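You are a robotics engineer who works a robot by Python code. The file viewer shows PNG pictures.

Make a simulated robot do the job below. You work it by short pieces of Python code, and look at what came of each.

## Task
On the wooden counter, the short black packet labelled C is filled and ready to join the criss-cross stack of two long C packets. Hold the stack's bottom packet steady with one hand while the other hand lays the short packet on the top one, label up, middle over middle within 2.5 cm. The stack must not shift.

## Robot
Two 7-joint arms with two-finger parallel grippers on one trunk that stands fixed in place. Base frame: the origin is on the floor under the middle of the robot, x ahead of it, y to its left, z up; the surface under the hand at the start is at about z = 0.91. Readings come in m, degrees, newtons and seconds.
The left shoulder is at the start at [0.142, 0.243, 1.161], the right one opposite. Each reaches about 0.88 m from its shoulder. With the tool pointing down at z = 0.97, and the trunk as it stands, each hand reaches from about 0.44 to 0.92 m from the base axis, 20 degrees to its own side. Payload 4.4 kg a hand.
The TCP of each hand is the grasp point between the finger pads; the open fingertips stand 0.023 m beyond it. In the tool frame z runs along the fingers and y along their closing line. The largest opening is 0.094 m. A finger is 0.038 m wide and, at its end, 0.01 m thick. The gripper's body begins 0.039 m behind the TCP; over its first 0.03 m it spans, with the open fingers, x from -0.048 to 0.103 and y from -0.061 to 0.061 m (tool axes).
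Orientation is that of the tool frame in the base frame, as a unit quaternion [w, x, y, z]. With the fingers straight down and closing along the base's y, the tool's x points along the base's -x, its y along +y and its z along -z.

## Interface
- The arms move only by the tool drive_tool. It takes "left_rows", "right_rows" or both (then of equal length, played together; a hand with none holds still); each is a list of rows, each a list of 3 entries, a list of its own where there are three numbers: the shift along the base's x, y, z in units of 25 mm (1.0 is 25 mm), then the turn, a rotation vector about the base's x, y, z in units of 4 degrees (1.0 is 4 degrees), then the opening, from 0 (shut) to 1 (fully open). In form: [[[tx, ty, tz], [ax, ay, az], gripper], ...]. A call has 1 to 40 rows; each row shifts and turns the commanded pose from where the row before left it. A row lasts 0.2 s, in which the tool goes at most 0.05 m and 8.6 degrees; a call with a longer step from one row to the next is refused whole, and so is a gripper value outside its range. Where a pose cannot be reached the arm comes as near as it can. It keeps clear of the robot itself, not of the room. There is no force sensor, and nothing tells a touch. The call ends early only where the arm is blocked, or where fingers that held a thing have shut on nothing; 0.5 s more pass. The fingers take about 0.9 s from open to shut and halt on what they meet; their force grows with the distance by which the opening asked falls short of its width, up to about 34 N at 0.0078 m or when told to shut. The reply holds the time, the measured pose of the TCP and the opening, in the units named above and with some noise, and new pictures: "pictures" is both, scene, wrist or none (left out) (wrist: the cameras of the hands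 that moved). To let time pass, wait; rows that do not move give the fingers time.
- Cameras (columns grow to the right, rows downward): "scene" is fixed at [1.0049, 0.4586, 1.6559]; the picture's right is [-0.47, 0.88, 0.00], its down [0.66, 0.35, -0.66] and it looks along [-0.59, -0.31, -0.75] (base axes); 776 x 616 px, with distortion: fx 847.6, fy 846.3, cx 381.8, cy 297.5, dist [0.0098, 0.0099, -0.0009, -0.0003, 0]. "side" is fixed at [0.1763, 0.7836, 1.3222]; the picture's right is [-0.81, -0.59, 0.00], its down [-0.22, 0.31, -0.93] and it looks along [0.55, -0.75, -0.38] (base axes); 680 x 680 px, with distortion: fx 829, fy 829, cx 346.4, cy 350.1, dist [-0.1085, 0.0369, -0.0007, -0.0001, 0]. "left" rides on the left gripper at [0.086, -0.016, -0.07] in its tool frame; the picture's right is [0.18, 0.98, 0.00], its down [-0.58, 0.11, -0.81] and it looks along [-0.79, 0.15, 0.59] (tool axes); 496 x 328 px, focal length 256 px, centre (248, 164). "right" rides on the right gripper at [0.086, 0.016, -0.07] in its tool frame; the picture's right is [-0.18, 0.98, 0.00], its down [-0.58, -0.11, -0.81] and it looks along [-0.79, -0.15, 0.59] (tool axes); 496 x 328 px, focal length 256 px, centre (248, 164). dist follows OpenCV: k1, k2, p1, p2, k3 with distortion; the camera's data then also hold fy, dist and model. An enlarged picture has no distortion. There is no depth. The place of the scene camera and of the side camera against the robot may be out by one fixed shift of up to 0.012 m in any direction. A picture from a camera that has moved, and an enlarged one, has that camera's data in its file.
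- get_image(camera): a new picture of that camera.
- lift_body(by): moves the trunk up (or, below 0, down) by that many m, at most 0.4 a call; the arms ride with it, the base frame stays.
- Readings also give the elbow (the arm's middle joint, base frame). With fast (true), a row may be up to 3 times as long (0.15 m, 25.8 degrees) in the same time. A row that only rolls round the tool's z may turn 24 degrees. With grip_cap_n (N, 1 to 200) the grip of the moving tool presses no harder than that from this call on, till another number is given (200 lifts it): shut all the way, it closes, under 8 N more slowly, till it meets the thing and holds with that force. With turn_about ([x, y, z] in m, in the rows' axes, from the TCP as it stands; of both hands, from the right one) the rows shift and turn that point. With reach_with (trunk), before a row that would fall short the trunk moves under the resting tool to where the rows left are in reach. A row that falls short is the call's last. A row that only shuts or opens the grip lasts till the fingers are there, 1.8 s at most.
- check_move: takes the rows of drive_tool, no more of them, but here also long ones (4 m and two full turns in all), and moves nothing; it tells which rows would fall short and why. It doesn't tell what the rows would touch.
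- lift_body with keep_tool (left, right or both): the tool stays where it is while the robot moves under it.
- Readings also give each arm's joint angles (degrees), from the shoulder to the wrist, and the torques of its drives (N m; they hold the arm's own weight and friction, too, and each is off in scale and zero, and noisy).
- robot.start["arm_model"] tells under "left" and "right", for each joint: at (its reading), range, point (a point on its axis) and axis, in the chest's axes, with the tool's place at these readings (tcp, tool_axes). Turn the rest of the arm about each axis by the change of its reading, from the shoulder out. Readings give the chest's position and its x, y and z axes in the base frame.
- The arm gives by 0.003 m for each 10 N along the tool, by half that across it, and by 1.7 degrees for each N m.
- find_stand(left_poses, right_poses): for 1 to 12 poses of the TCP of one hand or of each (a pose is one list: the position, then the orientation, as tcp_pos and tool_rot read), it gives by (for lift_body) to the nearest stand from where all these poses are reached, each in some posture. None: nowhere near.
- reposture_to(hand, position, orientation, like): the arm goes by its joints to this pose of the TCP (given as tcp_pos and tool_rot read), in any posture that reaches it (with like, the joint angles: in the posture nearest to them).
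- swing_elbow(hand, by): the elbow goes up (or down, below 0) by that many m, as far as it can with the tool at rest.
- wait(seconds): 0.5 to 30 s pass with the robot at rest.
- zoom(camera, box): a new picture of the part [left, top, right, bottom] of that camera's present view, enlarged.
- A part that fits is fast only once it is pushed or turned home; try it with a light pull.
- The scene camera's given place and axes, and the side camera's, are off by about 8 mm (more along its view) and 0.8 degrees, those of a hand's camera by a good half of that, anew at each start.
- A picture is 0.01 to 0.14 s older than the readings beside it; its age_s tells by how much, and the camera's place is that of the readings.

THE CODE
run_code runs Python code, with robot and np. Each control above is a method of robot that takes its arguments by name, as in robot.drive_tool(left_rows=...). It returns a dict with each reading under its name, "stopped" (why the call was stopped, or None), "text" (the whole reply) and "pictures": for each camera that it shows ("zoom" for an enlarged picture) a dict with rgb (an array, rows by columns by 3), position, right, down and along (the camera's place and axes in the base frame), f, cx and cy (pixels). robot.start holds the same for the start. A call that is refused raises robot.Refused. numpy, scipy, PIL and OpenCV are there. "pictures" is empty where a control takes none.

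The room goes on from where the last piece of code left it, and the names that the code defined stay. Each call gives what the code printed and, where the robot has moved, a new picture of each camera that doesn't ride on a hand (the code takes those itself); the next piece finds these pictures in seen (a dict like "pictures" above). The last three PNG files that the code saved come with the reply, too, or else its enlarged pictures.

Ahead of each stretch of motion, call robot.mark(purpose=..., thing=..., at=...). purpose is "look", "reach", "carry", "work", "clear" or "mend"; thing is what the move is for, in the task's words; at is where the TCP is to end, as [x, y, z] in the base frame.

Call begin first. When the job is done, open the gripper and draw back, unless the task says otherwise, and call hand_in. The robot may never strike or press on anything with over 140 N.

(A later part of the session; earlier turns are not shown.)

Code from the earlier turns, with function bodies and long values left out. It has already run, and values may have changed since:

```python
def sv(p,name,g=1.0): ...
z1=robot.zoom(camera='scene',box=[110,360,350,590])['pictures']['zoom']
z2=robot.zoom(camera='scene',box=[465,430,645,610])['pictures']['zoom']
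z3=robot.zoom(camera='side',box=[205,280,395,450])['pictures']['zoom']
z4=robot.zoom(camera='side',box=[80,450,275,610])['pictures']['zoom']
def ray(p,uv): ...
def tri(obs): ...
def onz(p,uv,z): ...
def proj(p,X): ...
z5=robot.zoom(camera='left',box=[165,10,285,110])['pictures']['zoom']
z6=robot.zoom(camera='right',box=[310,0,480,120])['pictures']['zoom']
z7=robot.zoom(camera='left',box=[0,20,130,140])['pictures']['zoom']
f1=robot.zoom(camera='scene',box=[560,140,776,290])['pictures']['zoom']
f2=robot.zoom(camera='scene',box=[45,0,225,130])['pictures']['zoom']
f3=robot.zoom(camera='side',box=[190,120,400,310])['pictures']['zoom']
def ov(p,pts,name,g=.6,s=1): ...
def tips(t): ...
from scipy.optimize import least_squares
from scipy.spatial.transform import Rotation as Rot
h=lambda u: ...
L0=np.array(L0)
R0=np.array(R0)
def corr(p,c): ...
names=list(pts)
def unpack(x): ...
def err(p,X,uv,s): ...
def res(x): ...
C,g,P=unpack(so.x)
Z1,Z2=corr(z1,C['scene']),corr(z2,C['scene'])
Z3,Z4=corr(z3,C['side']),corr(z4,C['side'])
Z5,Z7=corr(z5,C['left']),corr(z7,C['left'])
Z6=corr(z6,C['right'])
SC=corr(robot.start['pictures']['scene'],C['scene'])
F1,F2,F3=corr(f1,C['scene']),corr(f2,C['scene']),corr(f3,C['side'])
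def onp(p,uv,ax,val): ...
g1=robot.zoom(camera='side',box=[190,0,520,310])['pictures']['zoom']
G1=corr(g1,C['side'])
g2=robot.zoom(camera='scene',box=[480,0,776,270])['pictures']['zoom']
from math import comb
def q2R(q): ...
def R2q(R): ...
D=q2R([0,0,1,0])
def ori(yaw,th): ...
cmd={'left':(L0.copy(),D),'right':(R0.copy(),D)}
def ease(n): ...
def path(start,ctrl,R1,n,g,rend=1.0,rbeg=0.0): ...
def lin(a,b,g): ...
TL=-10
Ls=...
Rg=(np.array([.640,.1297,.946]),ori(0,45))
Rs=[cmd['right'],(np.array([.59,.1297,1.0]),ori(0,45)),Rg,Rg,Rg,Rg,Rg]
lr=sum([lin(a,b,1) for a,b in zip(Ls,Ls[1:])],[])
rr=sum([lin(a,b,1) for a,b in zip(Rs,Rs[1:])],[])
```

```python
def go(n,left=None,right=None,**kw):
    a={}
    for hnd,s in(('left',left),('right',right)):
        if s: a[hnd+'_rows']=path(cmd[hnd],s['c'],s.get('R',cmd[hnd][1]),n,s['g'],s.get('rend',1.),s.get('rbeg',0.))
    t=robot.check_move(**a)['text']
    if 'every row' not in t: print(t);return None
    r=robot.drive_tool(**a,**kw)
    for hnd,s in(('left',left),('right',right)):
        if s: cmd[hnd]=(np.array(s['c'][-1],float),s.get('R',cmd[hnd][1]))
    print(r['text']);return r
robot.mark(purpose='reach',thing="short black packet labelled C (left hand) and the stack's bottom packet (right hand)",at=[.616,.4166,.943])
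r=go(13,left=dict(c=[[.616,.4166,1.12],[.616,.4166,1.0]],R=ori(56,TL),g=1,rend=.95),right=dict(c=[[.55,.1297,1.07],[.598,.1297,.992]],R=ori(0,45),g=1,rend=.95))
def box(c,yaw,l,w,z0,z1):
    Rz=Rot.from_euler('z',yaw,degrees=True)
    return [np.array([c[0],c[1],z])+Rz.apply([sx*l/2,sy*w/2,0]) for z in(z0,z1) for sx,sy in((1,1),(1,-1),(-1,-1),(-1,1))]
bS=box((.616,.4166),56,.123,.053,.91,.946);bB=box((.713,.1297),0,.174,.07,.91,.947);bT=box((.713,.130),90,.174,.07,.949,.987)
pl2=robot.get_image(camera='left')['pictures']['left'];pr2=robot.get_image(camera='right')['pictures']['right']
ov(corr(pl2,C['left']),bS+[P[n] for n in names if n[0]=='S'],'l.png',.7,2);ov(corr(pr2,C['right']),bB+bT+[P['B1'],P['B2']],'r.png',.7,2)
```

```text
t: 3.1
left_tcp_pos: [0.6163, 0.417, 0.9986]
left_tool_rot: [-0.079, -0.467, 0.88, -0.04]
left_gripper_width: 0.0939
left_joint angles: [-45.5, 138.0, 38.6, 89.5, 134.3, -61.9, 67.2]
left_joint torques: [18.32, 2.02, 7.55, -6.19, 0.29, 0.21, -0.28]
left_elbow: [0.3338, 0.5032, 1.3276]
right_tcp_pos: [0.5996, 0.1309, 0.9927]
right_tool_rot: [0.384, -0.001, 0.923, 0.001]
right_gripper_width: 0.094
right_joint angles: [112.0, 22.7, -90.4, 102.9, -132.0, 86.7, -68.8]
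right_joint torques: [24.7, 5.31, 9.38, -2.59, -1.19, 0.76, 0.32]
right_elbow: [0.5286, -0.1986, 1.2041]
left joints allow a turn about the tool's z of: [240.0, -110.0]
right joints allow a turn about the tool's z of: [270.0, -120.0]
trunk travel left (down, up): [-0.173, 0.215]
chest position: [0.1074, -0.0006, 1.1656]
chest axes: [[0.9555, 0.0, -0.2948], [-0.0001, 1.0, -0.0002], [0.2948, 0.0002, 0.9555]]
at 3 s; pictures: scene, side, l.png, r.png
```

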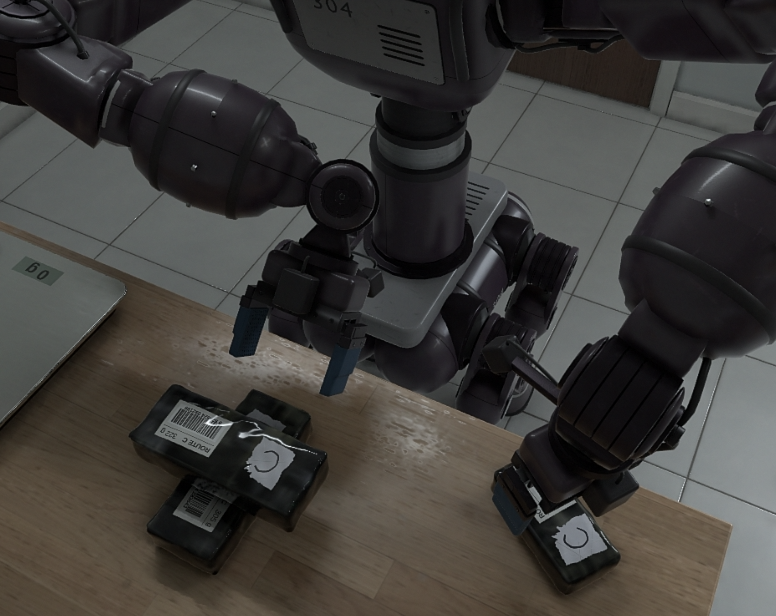

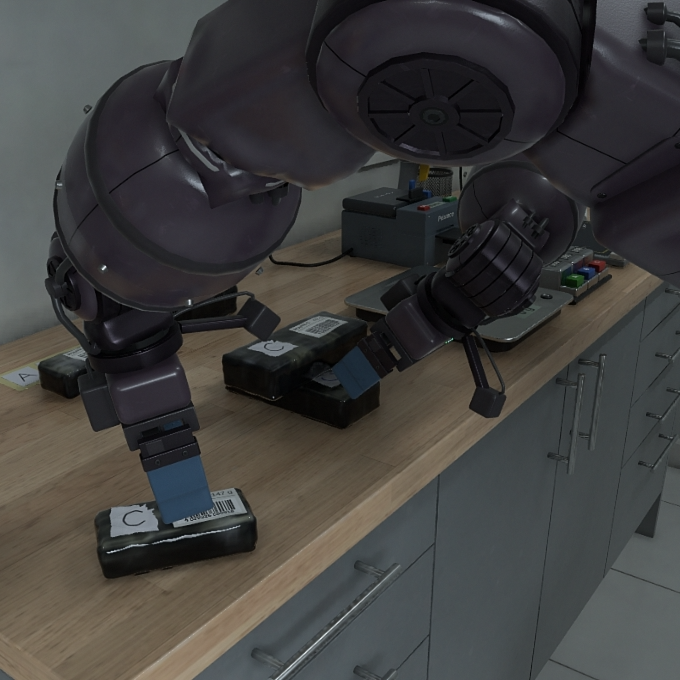

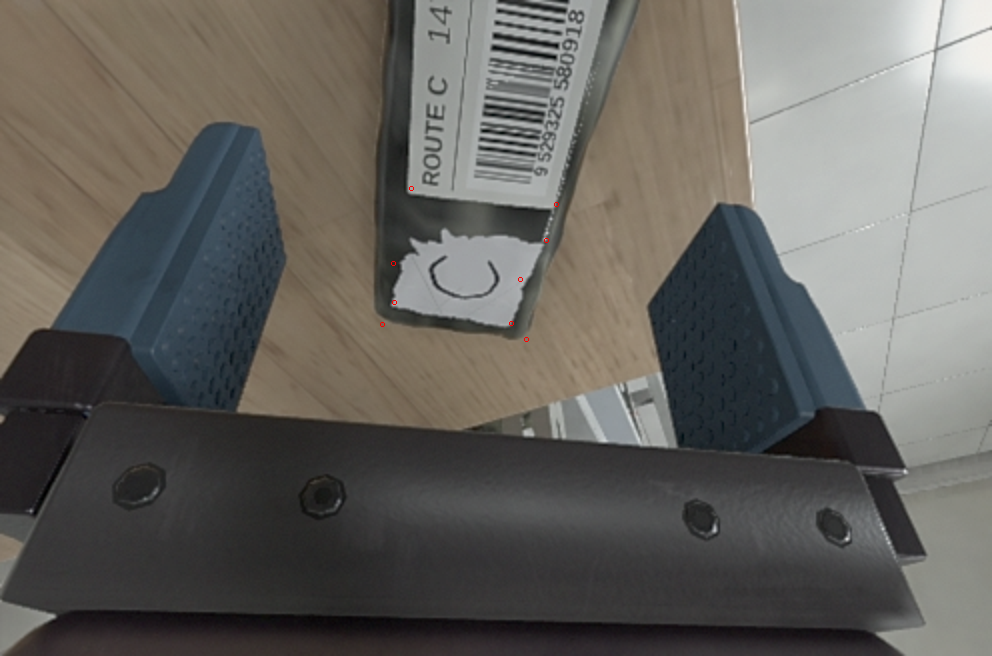

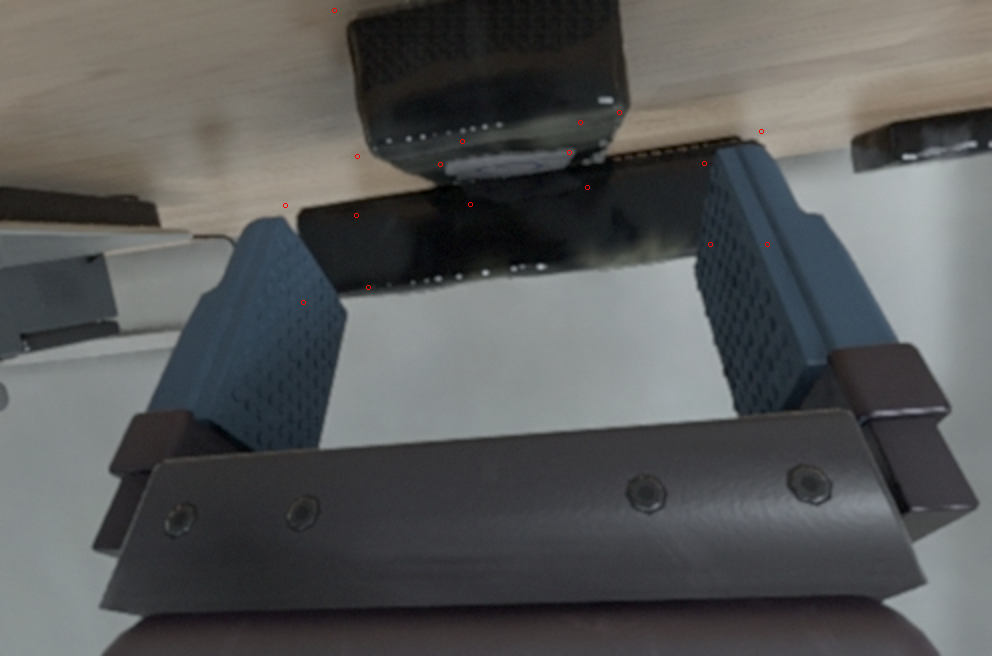

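```python
for i in range(4):
    q=robot.get_image(camera='right');p=q['pictures']['right'];print(q.get('right_tcp_pos'),q.get('right_tool_rot'),p['position'],p['along'])
PR=corr(pr2,C['right']);print(pr2['position'],pr2['along'])
print([onp(PR,h(u),0,.630) for u in[(347,30),(356,90),(368,145),(620,5),(627,60),(631,103)]])
print([onp(PR,h(u),0,.681) for u in[(297,215),(765,150)]])
a=robot.zoom(camera='right',box=[150,0,340,125])['pictures']['zoom'];A=corr(a,C['right']);ov(A,bB+[P['B1'],P['B2']],'r.png',.6,2)
def tipsR(p,R,w=.0479): return [np.array(p)+R.apply([sx*.0186,sy*w,.0229]) for sx in(-1,1) for sy in(-1,1)]
b=robot.zoom(camera='scene',box=[210,290,380,460])['pictures']['zoom'];Bz=corr(b,C['scene']);ov(Bz,bB+tipsR(r['right_tcp_pos'],q2R(r['right_tool_rot'])),'s.png',.6)
```

```text
None None [0.4878 0.1477 0.9802] [ 0.9782 -0.1486  0.1449]
None None [0.4878 0.1477 0.9802] [ 0.9782 -0.1486  0.1449]
None None [0.4878 0.1477 0.9802] [ 0.9782 -0.1486  0.1449]
None None [0.4878 0.1477 0.9802] [ 0.9782 -0.1486  0.1449]
[0.4878 0.1477 0.9802] [ 0.9782 -0.1486  0.1449]
[array([0.63  , 0.0959, 0.9134]), array([0.63  , 0.0957, 0.9288]), array([0.63  , 0.0966, 0.9436]), array([0.63  , 0.1677, 0.9204]), array([0.63  , 0.1682, 0.9336]), array([0.63  , 0.1683, 0.9442])]
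[array([0.681 , 0.0454, 0.9529]), array([0.681 , 0.219 , 0.9547])]
at 3 s; pictures: r.png, s.png
```

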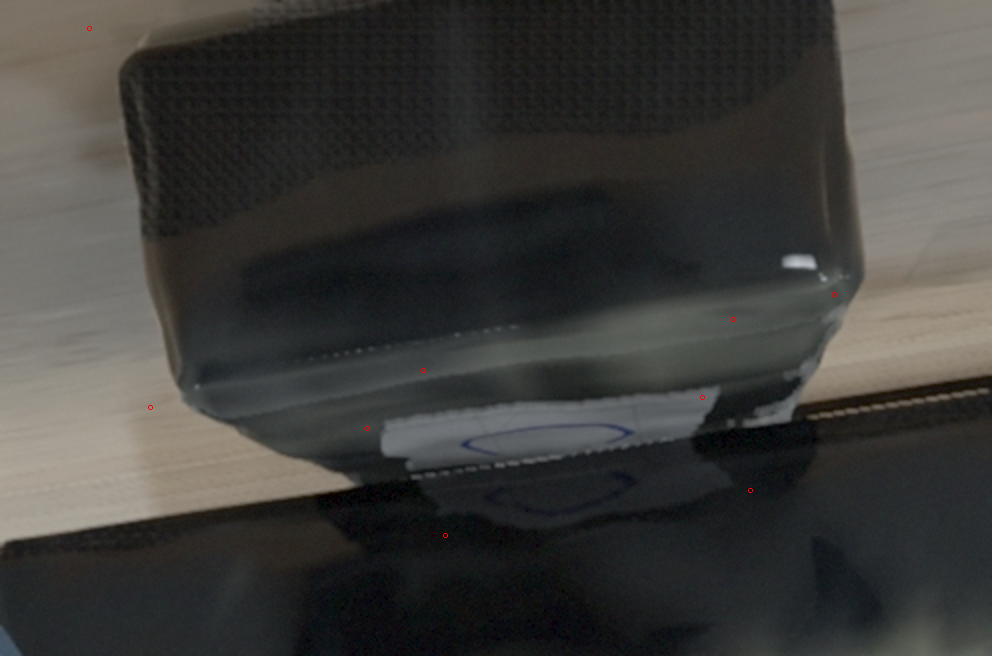

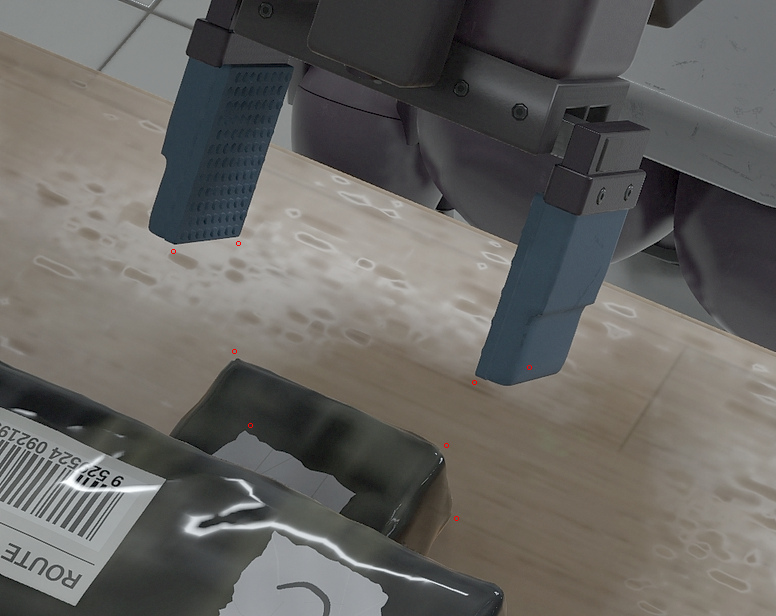

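```python
robot.mark(purpose='reach',thing="short black packet labelled C (left hand) and the stack's bottom packet (right hand)",at=[.6165,.4162,.943])
Lg=np.array([.6165,.4162,.943]);Rgp=np.array([.640,.1305,.946])
still=lambda g:[[[0,0,0],[0,0,0],g]]
lr=path(cmd['left'],[Lg],cmd['left'][1],5,1)+still(0);rr=path(cmd['right'],[Rgp],cmd['right'][1],5,1)+still(0)
r=robot.drive_tool(left_rows=lr,right_rows=rr,grip_cap_n=12,pictures='wrist');print(r['text'])
cmd['left']=(Lg,cmd['left'][1]);cmd['right']=(Rgp,cmd['right'][1])
ov(corr(r['pictures']['left'],C['left']),[P[n] for n in names if n[0]=='S'],'l.png',.7,2)
a=robot.zoom(camera='scene',box=[110,360,350,590])['pictures']['zoom'];ov(corr(a,C['scene']),[P[n] for n in names if n[0]!='S'],'s.png')
b=robot.zoom(camera='side',box=[200,230,530,560])['pictures']['zoom'];sv(b,'d.png',.6)
```

```text
t: 7.4
left_tcp_pos: [0.6165, 0.4168, 0.9418]
left_tool_rot: [-0.078, -0.469, 0.879, -0.041]
left_gripper_width: 0.0617
left_joint angles: [-53.1, 141.2, 38.9, 88.0, 135.5, -54.8, 65.4]
left_joint torques: [18.23, -1.19, 6.68, -5.52, 0.26, 0.14, -0.2]
left_elbow: [0.3578, 0.493, 1.3038]
right_tcp_pos: [0.6402, 0.1302, 0.9452]
right_tool_rot: [0.383, 0.0, 0.924, 0.0]
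right_gripper_width: 0.076
right_joint angles: [108.3, 21.1, -93.6, 94.6, -135.7, 80.0, -71.5]
right_joint torques: [26.4, 4.67, 9.36, -2.38, -1.12, 0.65, 0.36]
right_elbow: [0.5258, -0.1942, 1.1788]
left joints allow a turn about the tool's z of: [240.0, -110.0]
right joints allow a turn about the tool's z of: [270.0, -110.0]
trunk travel left (down, up): [-0.173, 0.215]
chest position: [0.1075, -0.0009, 1.1656]
chest axes: [[0.9555, 0.0, -0.2949], [0.0, 1.0, 0.0], [0.2949, 0.0, 0.9555]]
at 7 s; pictures: scene, side, l.png, s.png, d.png
```

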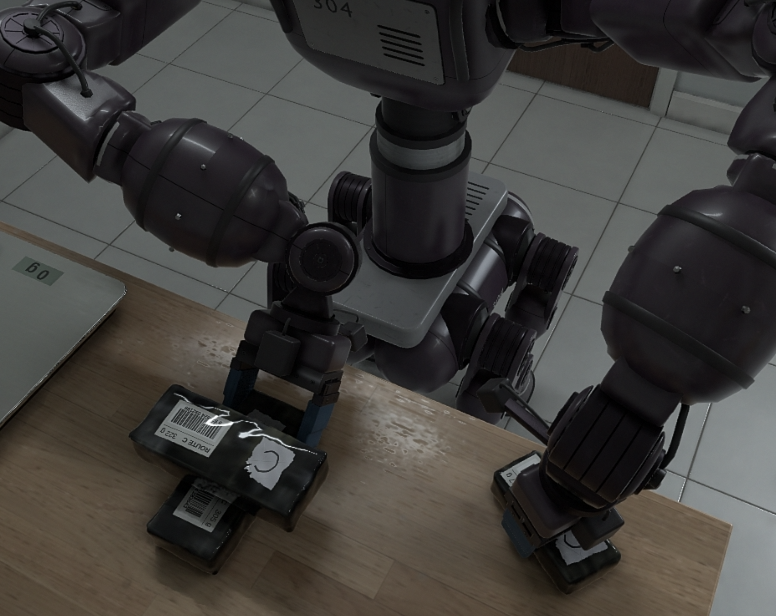

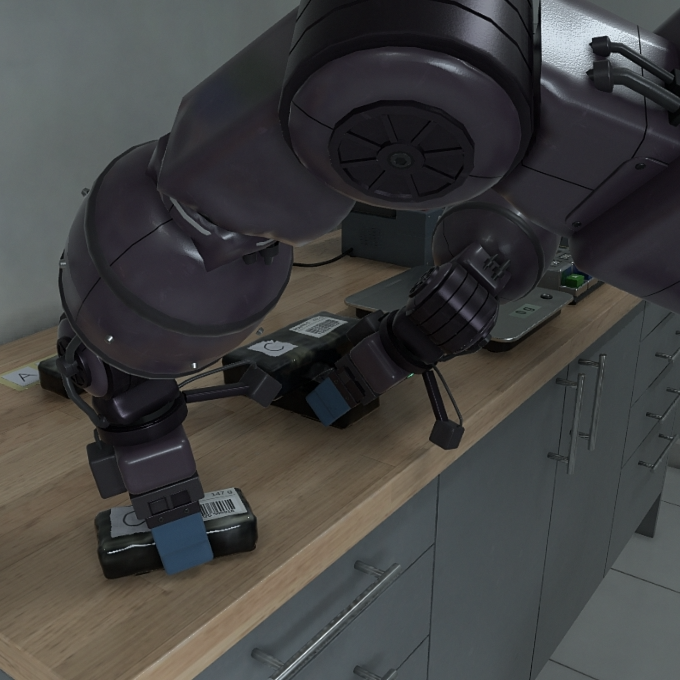

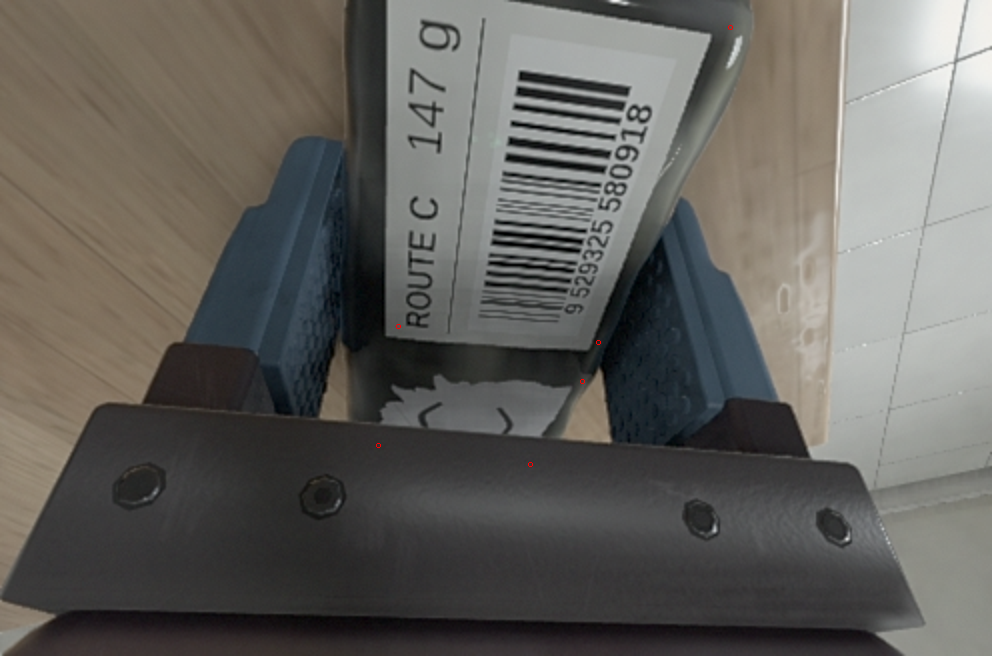

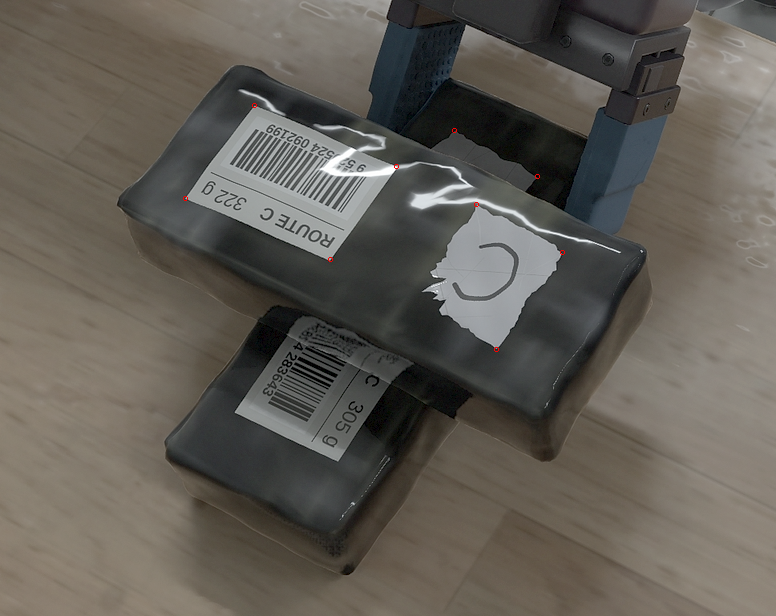

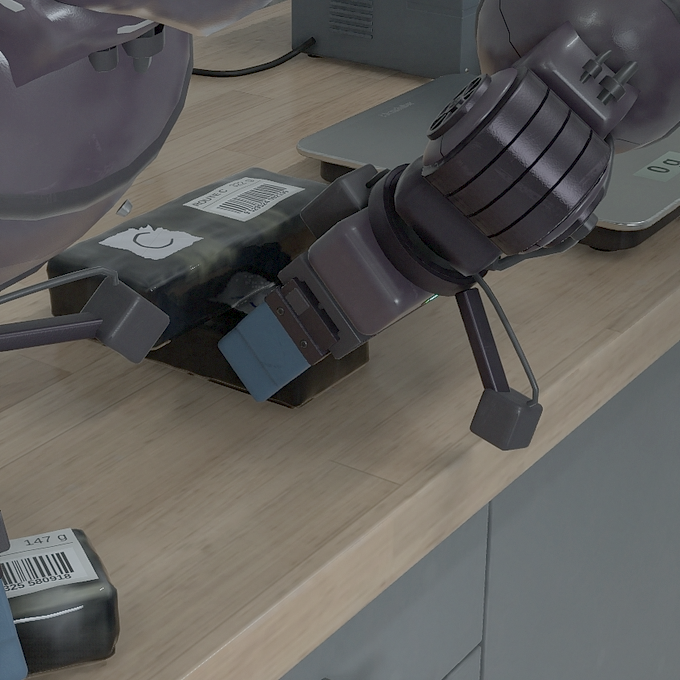

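```python
pl3=robot.get_image(camera='left')['pictures']['left'];pr3=robot.get_image(camera='right')['pictures']['right']
ov(pl3,[],'l.png',.6,2);ov(pr3,[],'r.png',.5,2);ov(r['pictures']['right'],[],'r0.png',.5,2)
```

```text
at 7 s; pictures: l.png, r.png, r0.png
```

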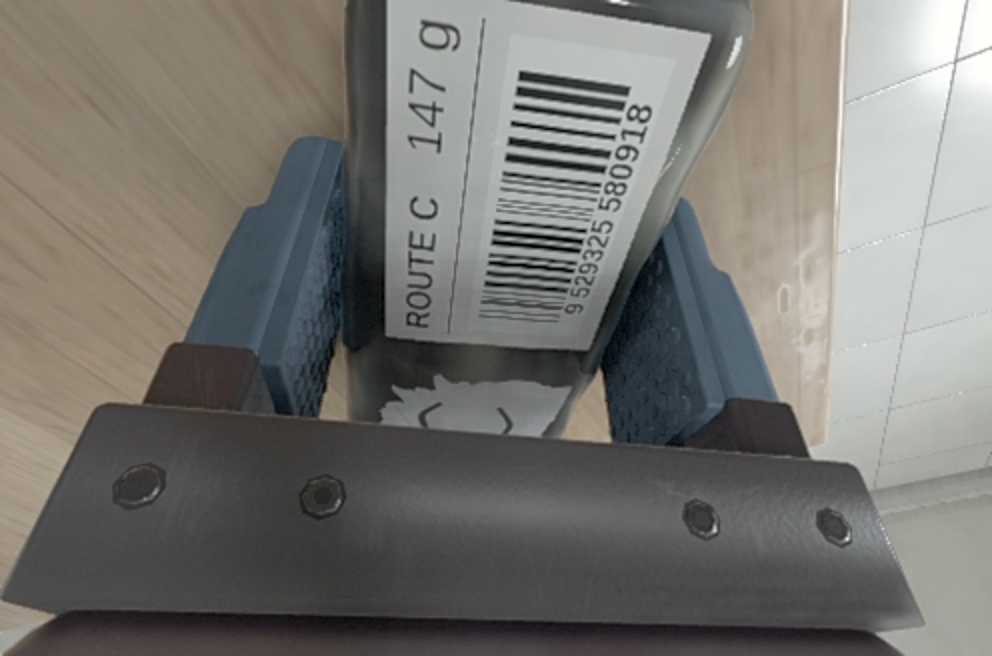

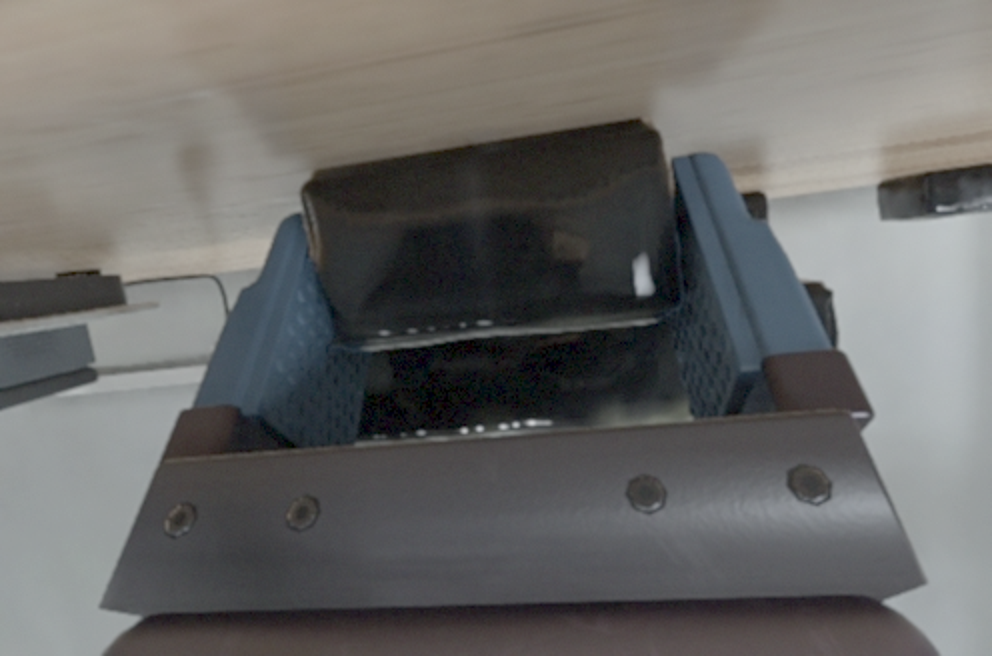

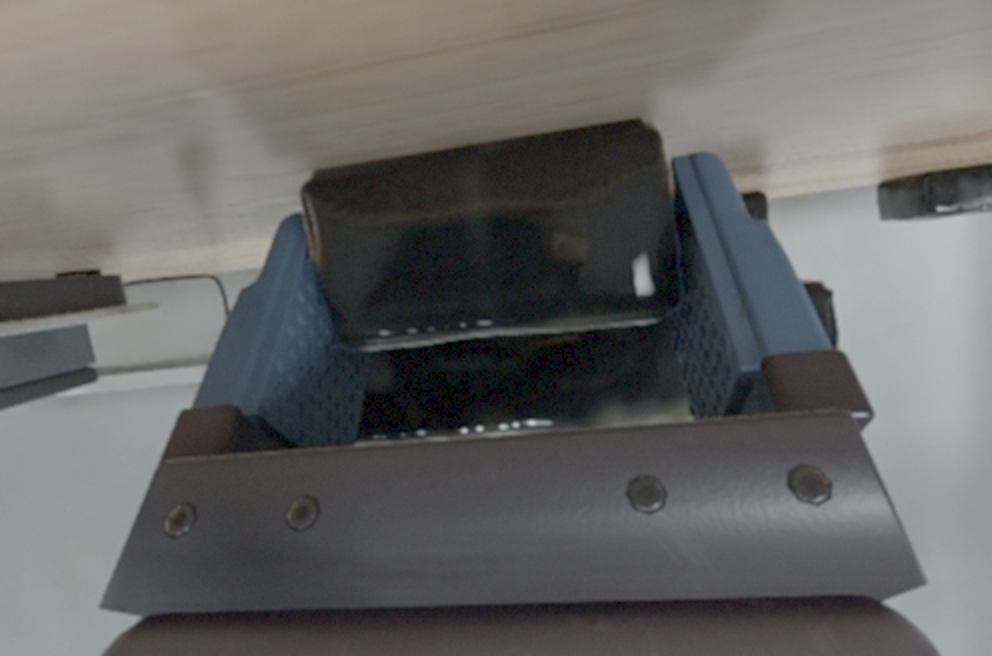

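```python
spec=dict(c=[[.6165,.4162,1.10],[.70,.30,1.09],[.714,.131,1.095],[.714,.131,1.04]],R=ori(0,TL),g=0,rbeg=.08,rend=.8)
rows=path(cmd['left'],spec['c'],spec['R'],16,0,.8,.08)
print(cmd['left'][0]+np.cumsum([x[0] for x in rows],0)*.025, np.max(np.abs([x[1][2]*4 for x in rows])))
robot.mark(purpose='carry',thing='short black packet labelled C, onto the top packet of the stack',at=[.714,.131,1.022])
r=go(16,left=spec,pictures='wrist')
ov(corr(r['pictures']['left'],C['left']),bT,'l.png',.7,2)
a=robot.zoom(camera='scene',box=[80,300,380,590])['pictures']['zoom'];ov(corr(a,C['scene']),[P[n] for n in names if n[0]!='S'],'s.png')
b=robot.zoom(camera='side',box=[190,210,430,450])['pictures']['zoom'];ov(corr(b,C['side']),box((.714,.131),0,.123,.056,1.007,1.043),'d.png',.6)
```

```text
[[0.6166 0.416  0.9526]
 [0.6174 0.4149 0.9684]
 [0.6197 0.4115 0.989 ]
 [0.6246 0.4035 1.0127]
 [0.633  0.3888 1.0361]
 [0.6443 0.3667 1.0556]
 [0.6569 0.3391 1.0693]
 [0.6693 0.3083 1.0778]
 [0.6807 0.2763 1.0821]
 [0.6906 0.2444 1.0831]
 [0.6987 0.2139 1.0814]
 [0.7051 0.1859 1.0772]
 [0.7097 0.1618 1.0706]
 [0.7126 0.1433 1.0611]
 [0.7138 0.133  1.0493]
 [0.714  0.131  1.04  ]] 6.655544704861112
left hand would fall short: row 9, 10, 11, 12, 13, 14, 15 (row 9: joint 1, 2 at its end (1 is at the shoulder); short by 0.024 m and 4.0 degrees; another posture of the arm reaches the last pose; with reach_with the robot looks for a place from which the rows are in reach)
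Traceback (most recent call last):
  File "code14", line 7, in <module>
    ov(corr(r['pictures']['left'],C['left']),bT,'l.png',.7,2)
            ~^^^^^^^^^^^^
TypeError: 'NoneType' object is not subscriptable
at 7 s; pictures: scene, side
```

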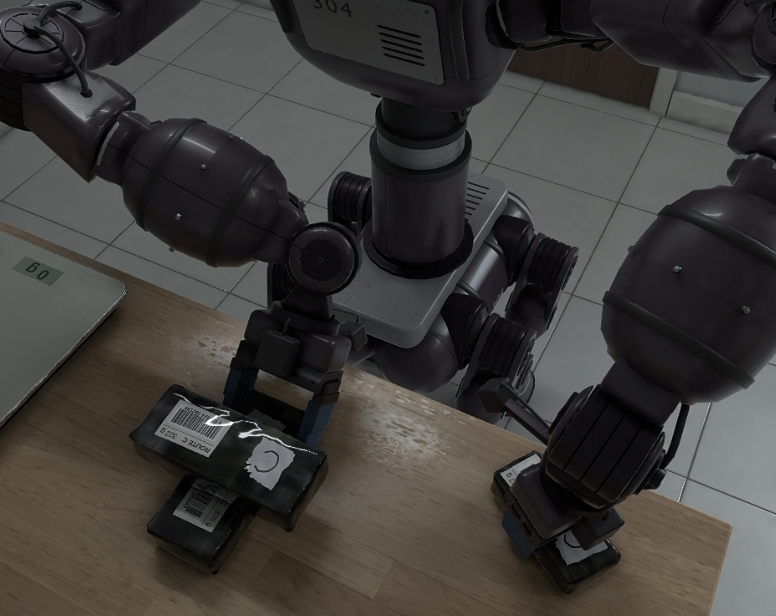

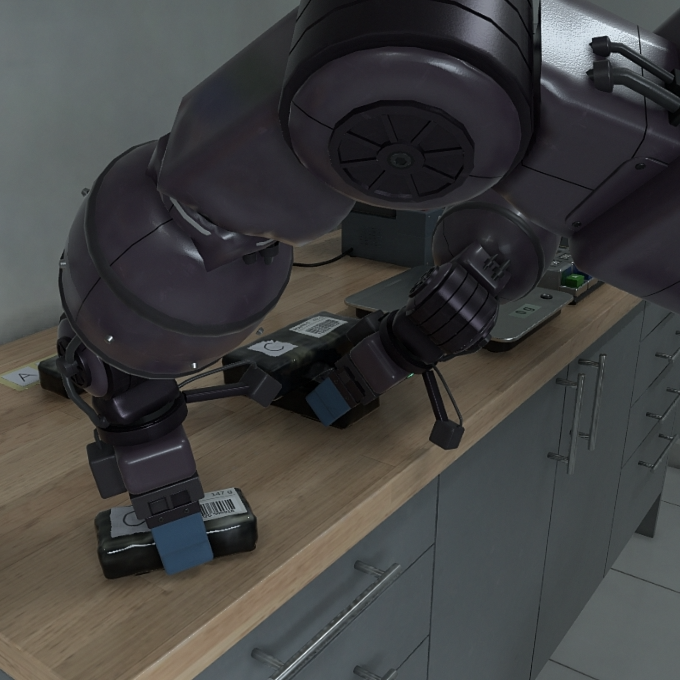

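```python
AM=robot.start['arm_model']
chp=np.array([0.1075,-0.0009,1.1656]);chR=np.array([[0.9555,0,-0.2949],[0,1,0],[0.2949,0,0.9555]]).T
def fk(q,hand='left'):
    m=AM[hand];Rm=np.eye(3);t=np.zeros(3);js=[]
    for i in range(7):
        p=np.array(m['point'][i]);a=np.array(m['axis'][i]);a=a/np.linalg.norm(a)
        js.append(chp+chR@(Rm@p+t))
        Ri=Rot.from_rotvec(a*np.radians(q[i]-m['at'][i])).as_matrix()
        t=t+Rm@(p-Ri@p);Rm=Rm@Ri
    return chp+chR@(Rm@np.array(m['tcp'])+t),Rot.from_matrix(chR@Rm@np.array(m['tool_axes']).T),np.array(js)
qL=np.array([-53.1,141.2,38.9,88.0,135.5,-54.8,65.4]);qR=np.array([108.3,21.1,-93.6,94.6,-135.7,80.0,-71.5])
p_,R_,js=fk(qL);print(p_,R2q(R_));print(js);print(fk(qR,'right')[2])
rg=np.array(AM['left']['range'])
def ik(p,R,q0,fix=None):
    def f(q):
        a,b,_=fk(q);e=list((a-p)*1000)+list(np.degrees((b*R.inv()).as_rotvec())*3)+list((q-q0)*1e-3)
        if fix: e.append(q[fix[0]]-fix[1])
        return e
    s=least_squares(f,np.clip(q0,rg[:,0]+.01,rg[:,1]-.01),bounds=(rg[:,0],rg[:,1]),max_nfev=60);return s.x,np.linalg.norm(s.fun[:6])
rng=np.random.default_rng(0)
for nm,p,R in(('here',Lg,ori(56,TL)),('lift',np.array([.6165,.4162,1.08]),ori(56,TL)),('place',np.array([.714,.131,1.022]),ori(0,TL))):
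    out=[]
    for i in range(40):
        q0=rng.uniform(rg[:,0],rg[:,1]);q0[3:]=qL[3:]
        q,e=ik(p,R,q0)
        if e<1: out.append(q)
    print(nm)
    for q in sorted(out,key=lambda q:q[0])[::2]: print(q.round(0),fk(q)[2][3].round(3))
```

```text
[0.6179 0.4154 0.9427] [np.float64(-0.07834272650635954), np.float64(-0.46903034304264535), np.float64(0.8787223200872782), np.float64(-0.04147334914470981)]
[[0.1266 0.1699 1.1597]
 [0.1124 0.2413 1.1729]
 [0.1791 0.3191 1.2188]
 [0.3579 0.4929 1.3055]
 [0.4584 0.4908 1.2497]
 [0.6339 0.4391 1.1022]
 [0.6285 0.4311 1.048 ]]
[[ 0.1266 -0.1717  1.1597]
 [ 0.1546 -0.2372  1.1798]
 [ 0.2667 -0.2341  1.1827]
 [ 0.5281 -0.1972  1.1786]
 [ 0.5489 -0.0905  1.1408]
 [ 0.5261  0.1292  1.0604]
 [ 0.5649  0.1292  1.0216]]
here
[-66. 136.  59.  88. 123. -61.  72.] [0.341 0.522 1.272]
[  43.   63.  -12.   96.   78. -107.   82.] [0.313 0.546 1.02 ]
[  45.   67.  -17.   96.   81. -103.   83.] [0.311 0.556 1.041]
[  46.   69.  -19.   96.   83. -101.   83.] [0.311 0.56  1.053]
[ 48.  72. -24.  96.  86. -97.  84.] [0.311 0.567 1.073]
[ 49.  74. -27.  96.  88. -96.  84.] [0.311 0.569 1.083]
[ 54.  78. -37.  96.  93. -90.  84.] [0.313 0.574 1.114]
[ 54.  79. -37.  96.  93. -90.  84.] [0.313 0.575 1.115]
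[ 60.  82. -47.  96.  96. -85.  84.] [0.316 0.576 1.142]
[ 65.  84. -54.  97.  99. -82.  83.] [0.318 0.576 1.159]
[ 70.  85. -62.  97. 101. -78.  83.] [0.321 0.574 1.177]
[ 78.  87. -73.  97. 104. -75.  82.] [0.326 0.571 1.198]
[ 86.  87. -83.  97. 107. -71.  81.] [0.33  0.566 1.217]
[ 96.  87. -97.  97. 110. -68.  79.] [0.336 0.559 1.238]
[ 121.   83. -132.   97.  123.  -56.   73.] [0.359 0.528 1.298]
[127.  14. 141.  96.  70.  67. 166.] [0.51  0.17  1.284]
[129.  16. 143.  96.  68.  64. 167.] [0.509 0.178 1.294]
[129.  16. 144.  96.  67.  63. 167.] [0.508 0.182 1.299]
[129.  17. 145.  96.  66.  63. 167.] [0.508 0.183 1.301]
lift
[-39. 133.  44.  89. 131. -74.  71.] [0.309 0.516 1.339]
[-32. 137.  32.  89. 138. -70.  67.] [0.312 0.497 1.361]
[-24. 146.  15.  90. 151. -64.  58.] [0.324 0.454 1.398]
[  56.   72.  -14.   96.   91. -115.   88.] [0.337 0.559 1.102]
[  57.   74.  -16.   96.   92. -114.   88.] [0.335 0.562 1.11 ]
[  60.   79.  -23.   96.   97. -108.   88.] [0.327 0.57  1.138]
[  61.   80.  -27.   96.   98. -106.   87.] [0.324 0.572 1.15 ]
[  64.   83.  -32.   96.  101. -103.   87.] [0.321 0.574 1.167]
[ 69.  86. -40.  97. 104. -99.  86.] [0.317 0.576 1.188]
[ 71.  87. -44.  97. 105. -98.  86.] [0.316 0.576 1.197]
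[ 76.  89. -50.  97. 107. -95.  85.] [0.314 0.575 1.211]
[ 94.  92. -74.  97. 112. -88.  83.] [0.311 0.569 1.253]
[100.  92. -81.  97. 113. -86.  82.] [0.31  0.567 1.264]
[111.  92. -96.  97. 116. -83.  80.] [0.31  0.561 1.284]
[ 115.   92. -101.   97.  117.  -82.   80.] [0.31  0.559 1.291]
[ 131.   90. -122.   97.  121.  -76.   77.] [0.312 0.545 1.323]
[137.  11. 129.  97.  63.  81. 168.] [0.483 0.143 1.341]
place
[  83.   39.  -42.   78.   77. -115.   51.] [0.498 0.357 1.083]
[  83.   39.  -42.   78.   77. -115.   51.] [0.498 0.357 1.083]
[  84.   39.  -43.   78.   78. -114.   51.] [0.498 0.359 1.086]
[  86.   42.  -48.   78.   82. -111.   52.] [0.499 0.366 1.103]
[  86.   42.  -48.   78.   82. -111.   52.] [0.5   0.367 1.104]
[  88.   44.  -53.   78.   86. -108.   52.] [0.5   0.372 1.12 ]
[  95.   47.  -64.   79.   94. -100.   52.] [0.501 0.38  1.159]
[100.  49. -73.  79. 100. -95.  51.] [0.501 0.381 1.187]
[108.  50. -87.  79. 109. -87.  50.] [0.5   0.375 1.23 ]
[111.  50. -92.  79. 112. -85.  49.] [0.499 0.37  1.245]
[112.  50. -95.  79. 113. -83.  48.] [0.499 0.368 1.252]
[ 119.   49. -106.   79.  121.  -78.   45.] [0.496 0.354 1.283]
[136. -15. 138.  78.  68.  83. 152.] [ 0.433 -0.004  1.264]
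at 7 s; pictures: none, as the robot has not moved
```

```python
pk=[ori(56,TL).inv().apply(c-Lg) for c in box((.616,.4166),56,.126,.06,.91,.949)]
def sim(qa,qb,pr=True):
    out=[]
    for s in np.linspace(0,1,11):
        p,R,js=fk(qa+(qb-qa)*s);c=p+R.apply(pk);up=(R*ori(56,TL).inv()).apply([0,0,1])
        out.append(np.r_[p,np.degrees(np.arccos(up[2])),c[:,2].min(),js[3]])
    out=np.array(out)
    if pr: print(out.round(3))
    return out
qa,e=ik(np.array([.6165,.4162,1.06]),ori(56,TL),np.array([-40,136,38,89,134,-68,68.]));print(qa,e)
for j1 in(90,100,112):
    qb,e=ik(np.array([.714,.16,1.09]),ori(0,TL),np.array([95,47,-64,79,94,-100,52.]),(0,j1));print(qb,e);sim(qa,qb)
# where the two shoulder branches join
for p in([.6165,.4162,1.06],[.6165,.4162,1.15],[.58,.4162,1.08],[.55,.4162,1.08],[.52,.40,1.08],[.5,.35,1.1],[.55,.47,1.08],[.6,.5,1.08]):
    print(p,[(j,round(ik(np.array(p),ori(40,TL),np.array([j,120,-j*.6+10,100,125,-80,65.]),(0,j))[0][1]),round(ik(np.array(p),ori(40,TL),np.array([j,120,-j*.6+10,100,125,-80,65.]),(0,j))[0][0])) for j in(-20,0,20,40,60)])
```

```text
[-37.8828 135.5584  38.4466  89.6162 133.9404 -69.3351  68.8337] 8.848298585690913e-07
[  90.9796   46.3588  -46.9374   78.4464   87.633  -115.       51.0411] 0.33458089338025154
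[[ 0.617  0.416  1.06   0.     1.027  0.315  0.507  1.344]
 [ 0.597  0.493  1.105  4.669  1.067  0.261  0.542  1.343]
 [ 0.57   0.553  1.119  7.082  1.08   0.218  0.572  1.317]
 [ 0.551  0.588  1.106  8.688  1.067  0.194  0.596  1.273]
 [ 0.548  0.596  1.074 10.972  1.032  0.193  0.61   1.218]
 [ 0.566  0.574  1.037 14.026  0.99   0.218  0.61   1.163]
 [ 0.6    0.524  1.008 16.685  0.958  0.263  0.595  1.118]
 [ 0.642  0.45   0.998 17.547  0.947  0.324  0.564  1.091]
 [ 0.68   0.36   1.009 15.46   0.961  0.39   0.517  1.086]
 [ 0.706  0.26   1.042  9.7    0.999  0.451  0.456  1.104]
 [ 0.714  0.16   1.09   0.097  1.057  0.498  0.384  1.145]]
[ 100.       51.886   -64.4897   78.6976   99.2308 -104.5193   50.3751] 2.1568763492153214e-06
[[ 0.617  0.416  1.06   0.     1.027  0.315  0.507  1.344]
 [ 0.598  0.493  1.104  4.788  1.065  0.262  0.54   1.345]
 [ 0.572  0.551  1.117  7.564  1.077  0.22   0.569  1.322]
 [ 0.555  0.584  1.102  9.918  1.064  0.197  0.593  1.281]
 [ 0.556  0.588  1.069 13.032  1.026  0.198  0.607  1.23 ]
 [ 0.576  0.561  1.033 16.614  0.985  0.223  0.608  1.18 ]
 [ 0.611  0.507  1.007 19.405  0.955  0.27   0.595  1.141]
 [ 0.65   0.431  1.    20.015  0.947  0.331  0.566  1.121]
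 [ 0.685  0.341  1.013 17.33   0.963  0.395  0.522  1.125]
 [ 0.707  0.248  1.045 10.7    1.001  0.452  0.464  1.152]
 [ 0.714  0.16   1.09   0.     1.057  0.493  0.397  1.2  ]]
[111.9999  54.6963 -85.4112  78.9033 111.39   -93.3736  47.3099] 1.007230709862392e-05
[[ 0.617  0.416  1.06   0.     1.027  0.315  0.507  1.344]
 [ 0.598  0.495  1.102  5.074  1.064  0.261  0.539  1.347]
 [ 0.573  0.553  1.112  8.497  1.073  0.219  0.568  1.325]
 [ 0.558  0.583  1.093 11.935  1.053  0.197  0.591  1.285]
 [ 0.562  0.58   1.058 16.149  1.011  0.201  0.605  1.236]
 [ 0.586  0.546  1.021 20.444  0.969  0.231  0.606  1.189]
 [ 0.623  0.483  0.998 23.414  0.942  0.281  0.592  1.157]
 [ 0.66   0.402  0.994 23.635  0.939  0.343  0.561  1.147]
 [ 0.69   0.314  1.01  20.038  0.959  0.405  0.516  1.162]
 [ 0.708  0.231  1.044 12.125  0.999  0.456  0.459  1.202]
 [ 0.714  0.16   1.09   0.     1.057  0.485  0.393  1.262]]
[0.6165, 0.4162, 1.06] [(-20, 147, -27), (0, 147, -25), (20, 147, -22), (40, 71, 54), (60, 78, 60)]
[0.6165, 0.4162, 1.15] [(-20, 143, -20), (0, 147, -16), (20, 147, -13), (40, 79, 65), (60, 80, 69)]
[0.58, 0.4162, 1.08] [(-20, 139, -20), (0, 147, -15), (20, 147, -13), (40, 76, 50), (60, 87, 60)]
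[0.55, 0.4162, 1.08] [(-20, 128, -20), (0, 147, -9), (20, 145, -7), (40, 78, 44), (60, 95, 60)]
[0.52, 0.4, 1.08] [(-20, 122, -20), (0, 142, -3), (20, 138, 0), (40, 78, 40), (60, 100, 60)]
[0.5, 0.35, 1.1] [(-20, 122, -20), (0, 138, 0), (20, 145, 4), (40, 77, 46), (60, 96, 60)]
[0.55, 0.47, 1.08] [(-20, 124, -20), (0, 139, -8), (20, 83, 37), (40, 85, 40), (60, 100, 60)]
[0.6, 0.5, 1.08] [(-20, 147, -23), (0, 147, -20), (20, 146, -18), (40, 79, 49), (60, 90, 60)]
at 7 s; pictures: none, as the robot has not moved
```

```python
import time
from scipy.interpolate import CubicSpline
def spath(start,wps,R1,n,g,rbeg=0.,rend=1.):
    p0,Ra=start;W=np.array([p0]+[np.array(w,float) for w in wps]);t=np.r_[0,np.cumsum(np.linalg.norm(np.diff(W,axis=0),axis=1)**.75)]
    B=CubicSpline(t,W,bc_type='natural')(np.linspace(0,t[-1],600))
    a=np.r_[0,np.cumsum(np.linalg.norm(np.diff(B,axis=0),axis=1))];s=ease(n)
    Pp=np.array([np.interp(s*a[-1],a,B[:,j]) for j in range(3)]).T
    w=(R1*Ra.inv()).as_rotvec();sr=np.clip((s-rbeg)/(rend-rbeg),0,1)
    return [[((Pp[i+1]-Pp[i])/.025).tolist(),(np.degrees(w)*(sr[i+1]-sr[i])/4).tolist(),g] for i in range(n)],a[-1]
t0=time.time()
for v in([.58,.40,1.07],[.55,.38,1.07],[.52,.38,1.07],[.49,.38,1.07],[.46,.38,1.07],[.52,.42,1.03],[.49,.42,1.03],[.46,.42,1.03],[.5,.33,1.05],[.46,.33,1.05],[.52,.42,1.15],[.48,.42,1.15]):
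    rows,ln=spath(cmd['left'],[[.612,.4162,.975],v,[.69,.17,1.08],[.714,.131,1.04]],ori(0,TL),26,0,.08,.8)
    print(v,round(ln,2),robot.check_move(left_rows=rows)['text'][:200],round(time.time()-t0))
```

```text
[0.58, 0.4, 1.07] 0.47 left hand would fall short: row 17, 18, 19, 20, 21, 22, 23, 24, 25, 26 (row 17: joint 2 at its end (1 is at the shoulder); short by 0.025 m and 4.0 degrees; another posture of the arm reaches the last 0
[0.55, 0.38, 1.07] 0.48 left hand would fall short: row 17, 18, 19, 20, 21, 22, 23, 24, 25, 26 (row 17: joint 2 at its end (1 is at the shoulder); short by 0.017 m and 3.0 degrees; another posture of the arm reaches the last 0
[0.52, 0.38, 1.07] 0.52 left hand would fall short: row 17, 18, 19, 20, 21, 22, 23, 24, 25, 26 (row 17: joint 2 at its end (1 is at the shoulder); short by 0.005 m and 1.0 degrees; another posture of the arm reaches the last 0
[0.49, 0.38, 1.07] 0.56 left hand would fall short: row 18, 19, 20, 21, 22, 23, 24, 25, 26 (row 18: joint 1, 2 at its end (1 is at the shoulder); short by 0.018 m and 3.0 degrees; another posture of the arm reaches the last  1
[0.46, 0.38, 1.07] 0.61 left hand would fall short: row 18, 19, 20, 21, 22, 23, 24, 25, 26 (row 18: joint 1, 2 at its end (1 is at the shoulder); short by 0.008 m and 1.0 degrees; another posture of the arm reaches the last  1
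[0.52, 0.42, 1.03] 0.53 left hand would fall short: row 18, 19, 20, 21, 22, 23, 24, 25, 26 (row 18: joint 1, 2 at its end (1 is at the shoulder); short by 0.024 m and 4.0 degrees; another posture of the arm reaches the last  1
[0.49, 0.42, 1.03] 0.57 left hand would fall short: row 18, 19, 20, 21, 22, 23, 24, 25, 26 (row 18: joint 1, 2 at its end (1 is at the shoulder); short by 0.016 m and 2.0 degrees; another posture of the arm reaches the last  1
[0.46, 0.42, 1.03] 0.62 left hand would fall short: row 18, 19, 20, 21, 22, 23, 24, 25, 26 (row 18: joint 1, 2 at its end (1 is at the shoulder); short by 0.004 m and 0.0 degrees; another posture of the arm reaches the last  1
[0.5, 0.33, 1.05] 0.52 left hand would fall short: row 17, 18, 19, 20, 21, 22, 23, 24, 25, 26 (row 17: joint 1, 2 at its end (1 is at the shoulder); short by 0.005 m and 1.0 degrees; another posture of the arm reaches the l 1
[0.46, 0.33, 1.05] 0.59 left hand would fall short: row 18, 19, 20, 21, 22, 23, 24, 25, 26 (row 18: joint 1, 2 at its end (1 is at the shoulder); short by 0.015 m and 2.0 degrees; another posture of the arm reaches the last  2
[0.52, 0.42, 1.15] 0.62 left hand would fall short: row 18, 19, 20, 21, 22, 23, 24, 25, 26 (row 18: joint 2 at its end (1 is at the shoulder); short by 0.013 m and 2.0 degrees; another posture of the arm reaches the last pos 2
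[0.48, 0.42, 1.15] 0.67 left hand would fall short: row 19, 20, 21, 22, 23, 24, 25, 26 (row 19: joint 2 at its end (1 is at the shoulder); short by 0.03 m and 4.0 degrees; another posture of the arm reaches the last pose; wi 2
at 7 s; pictures: scene, side
```

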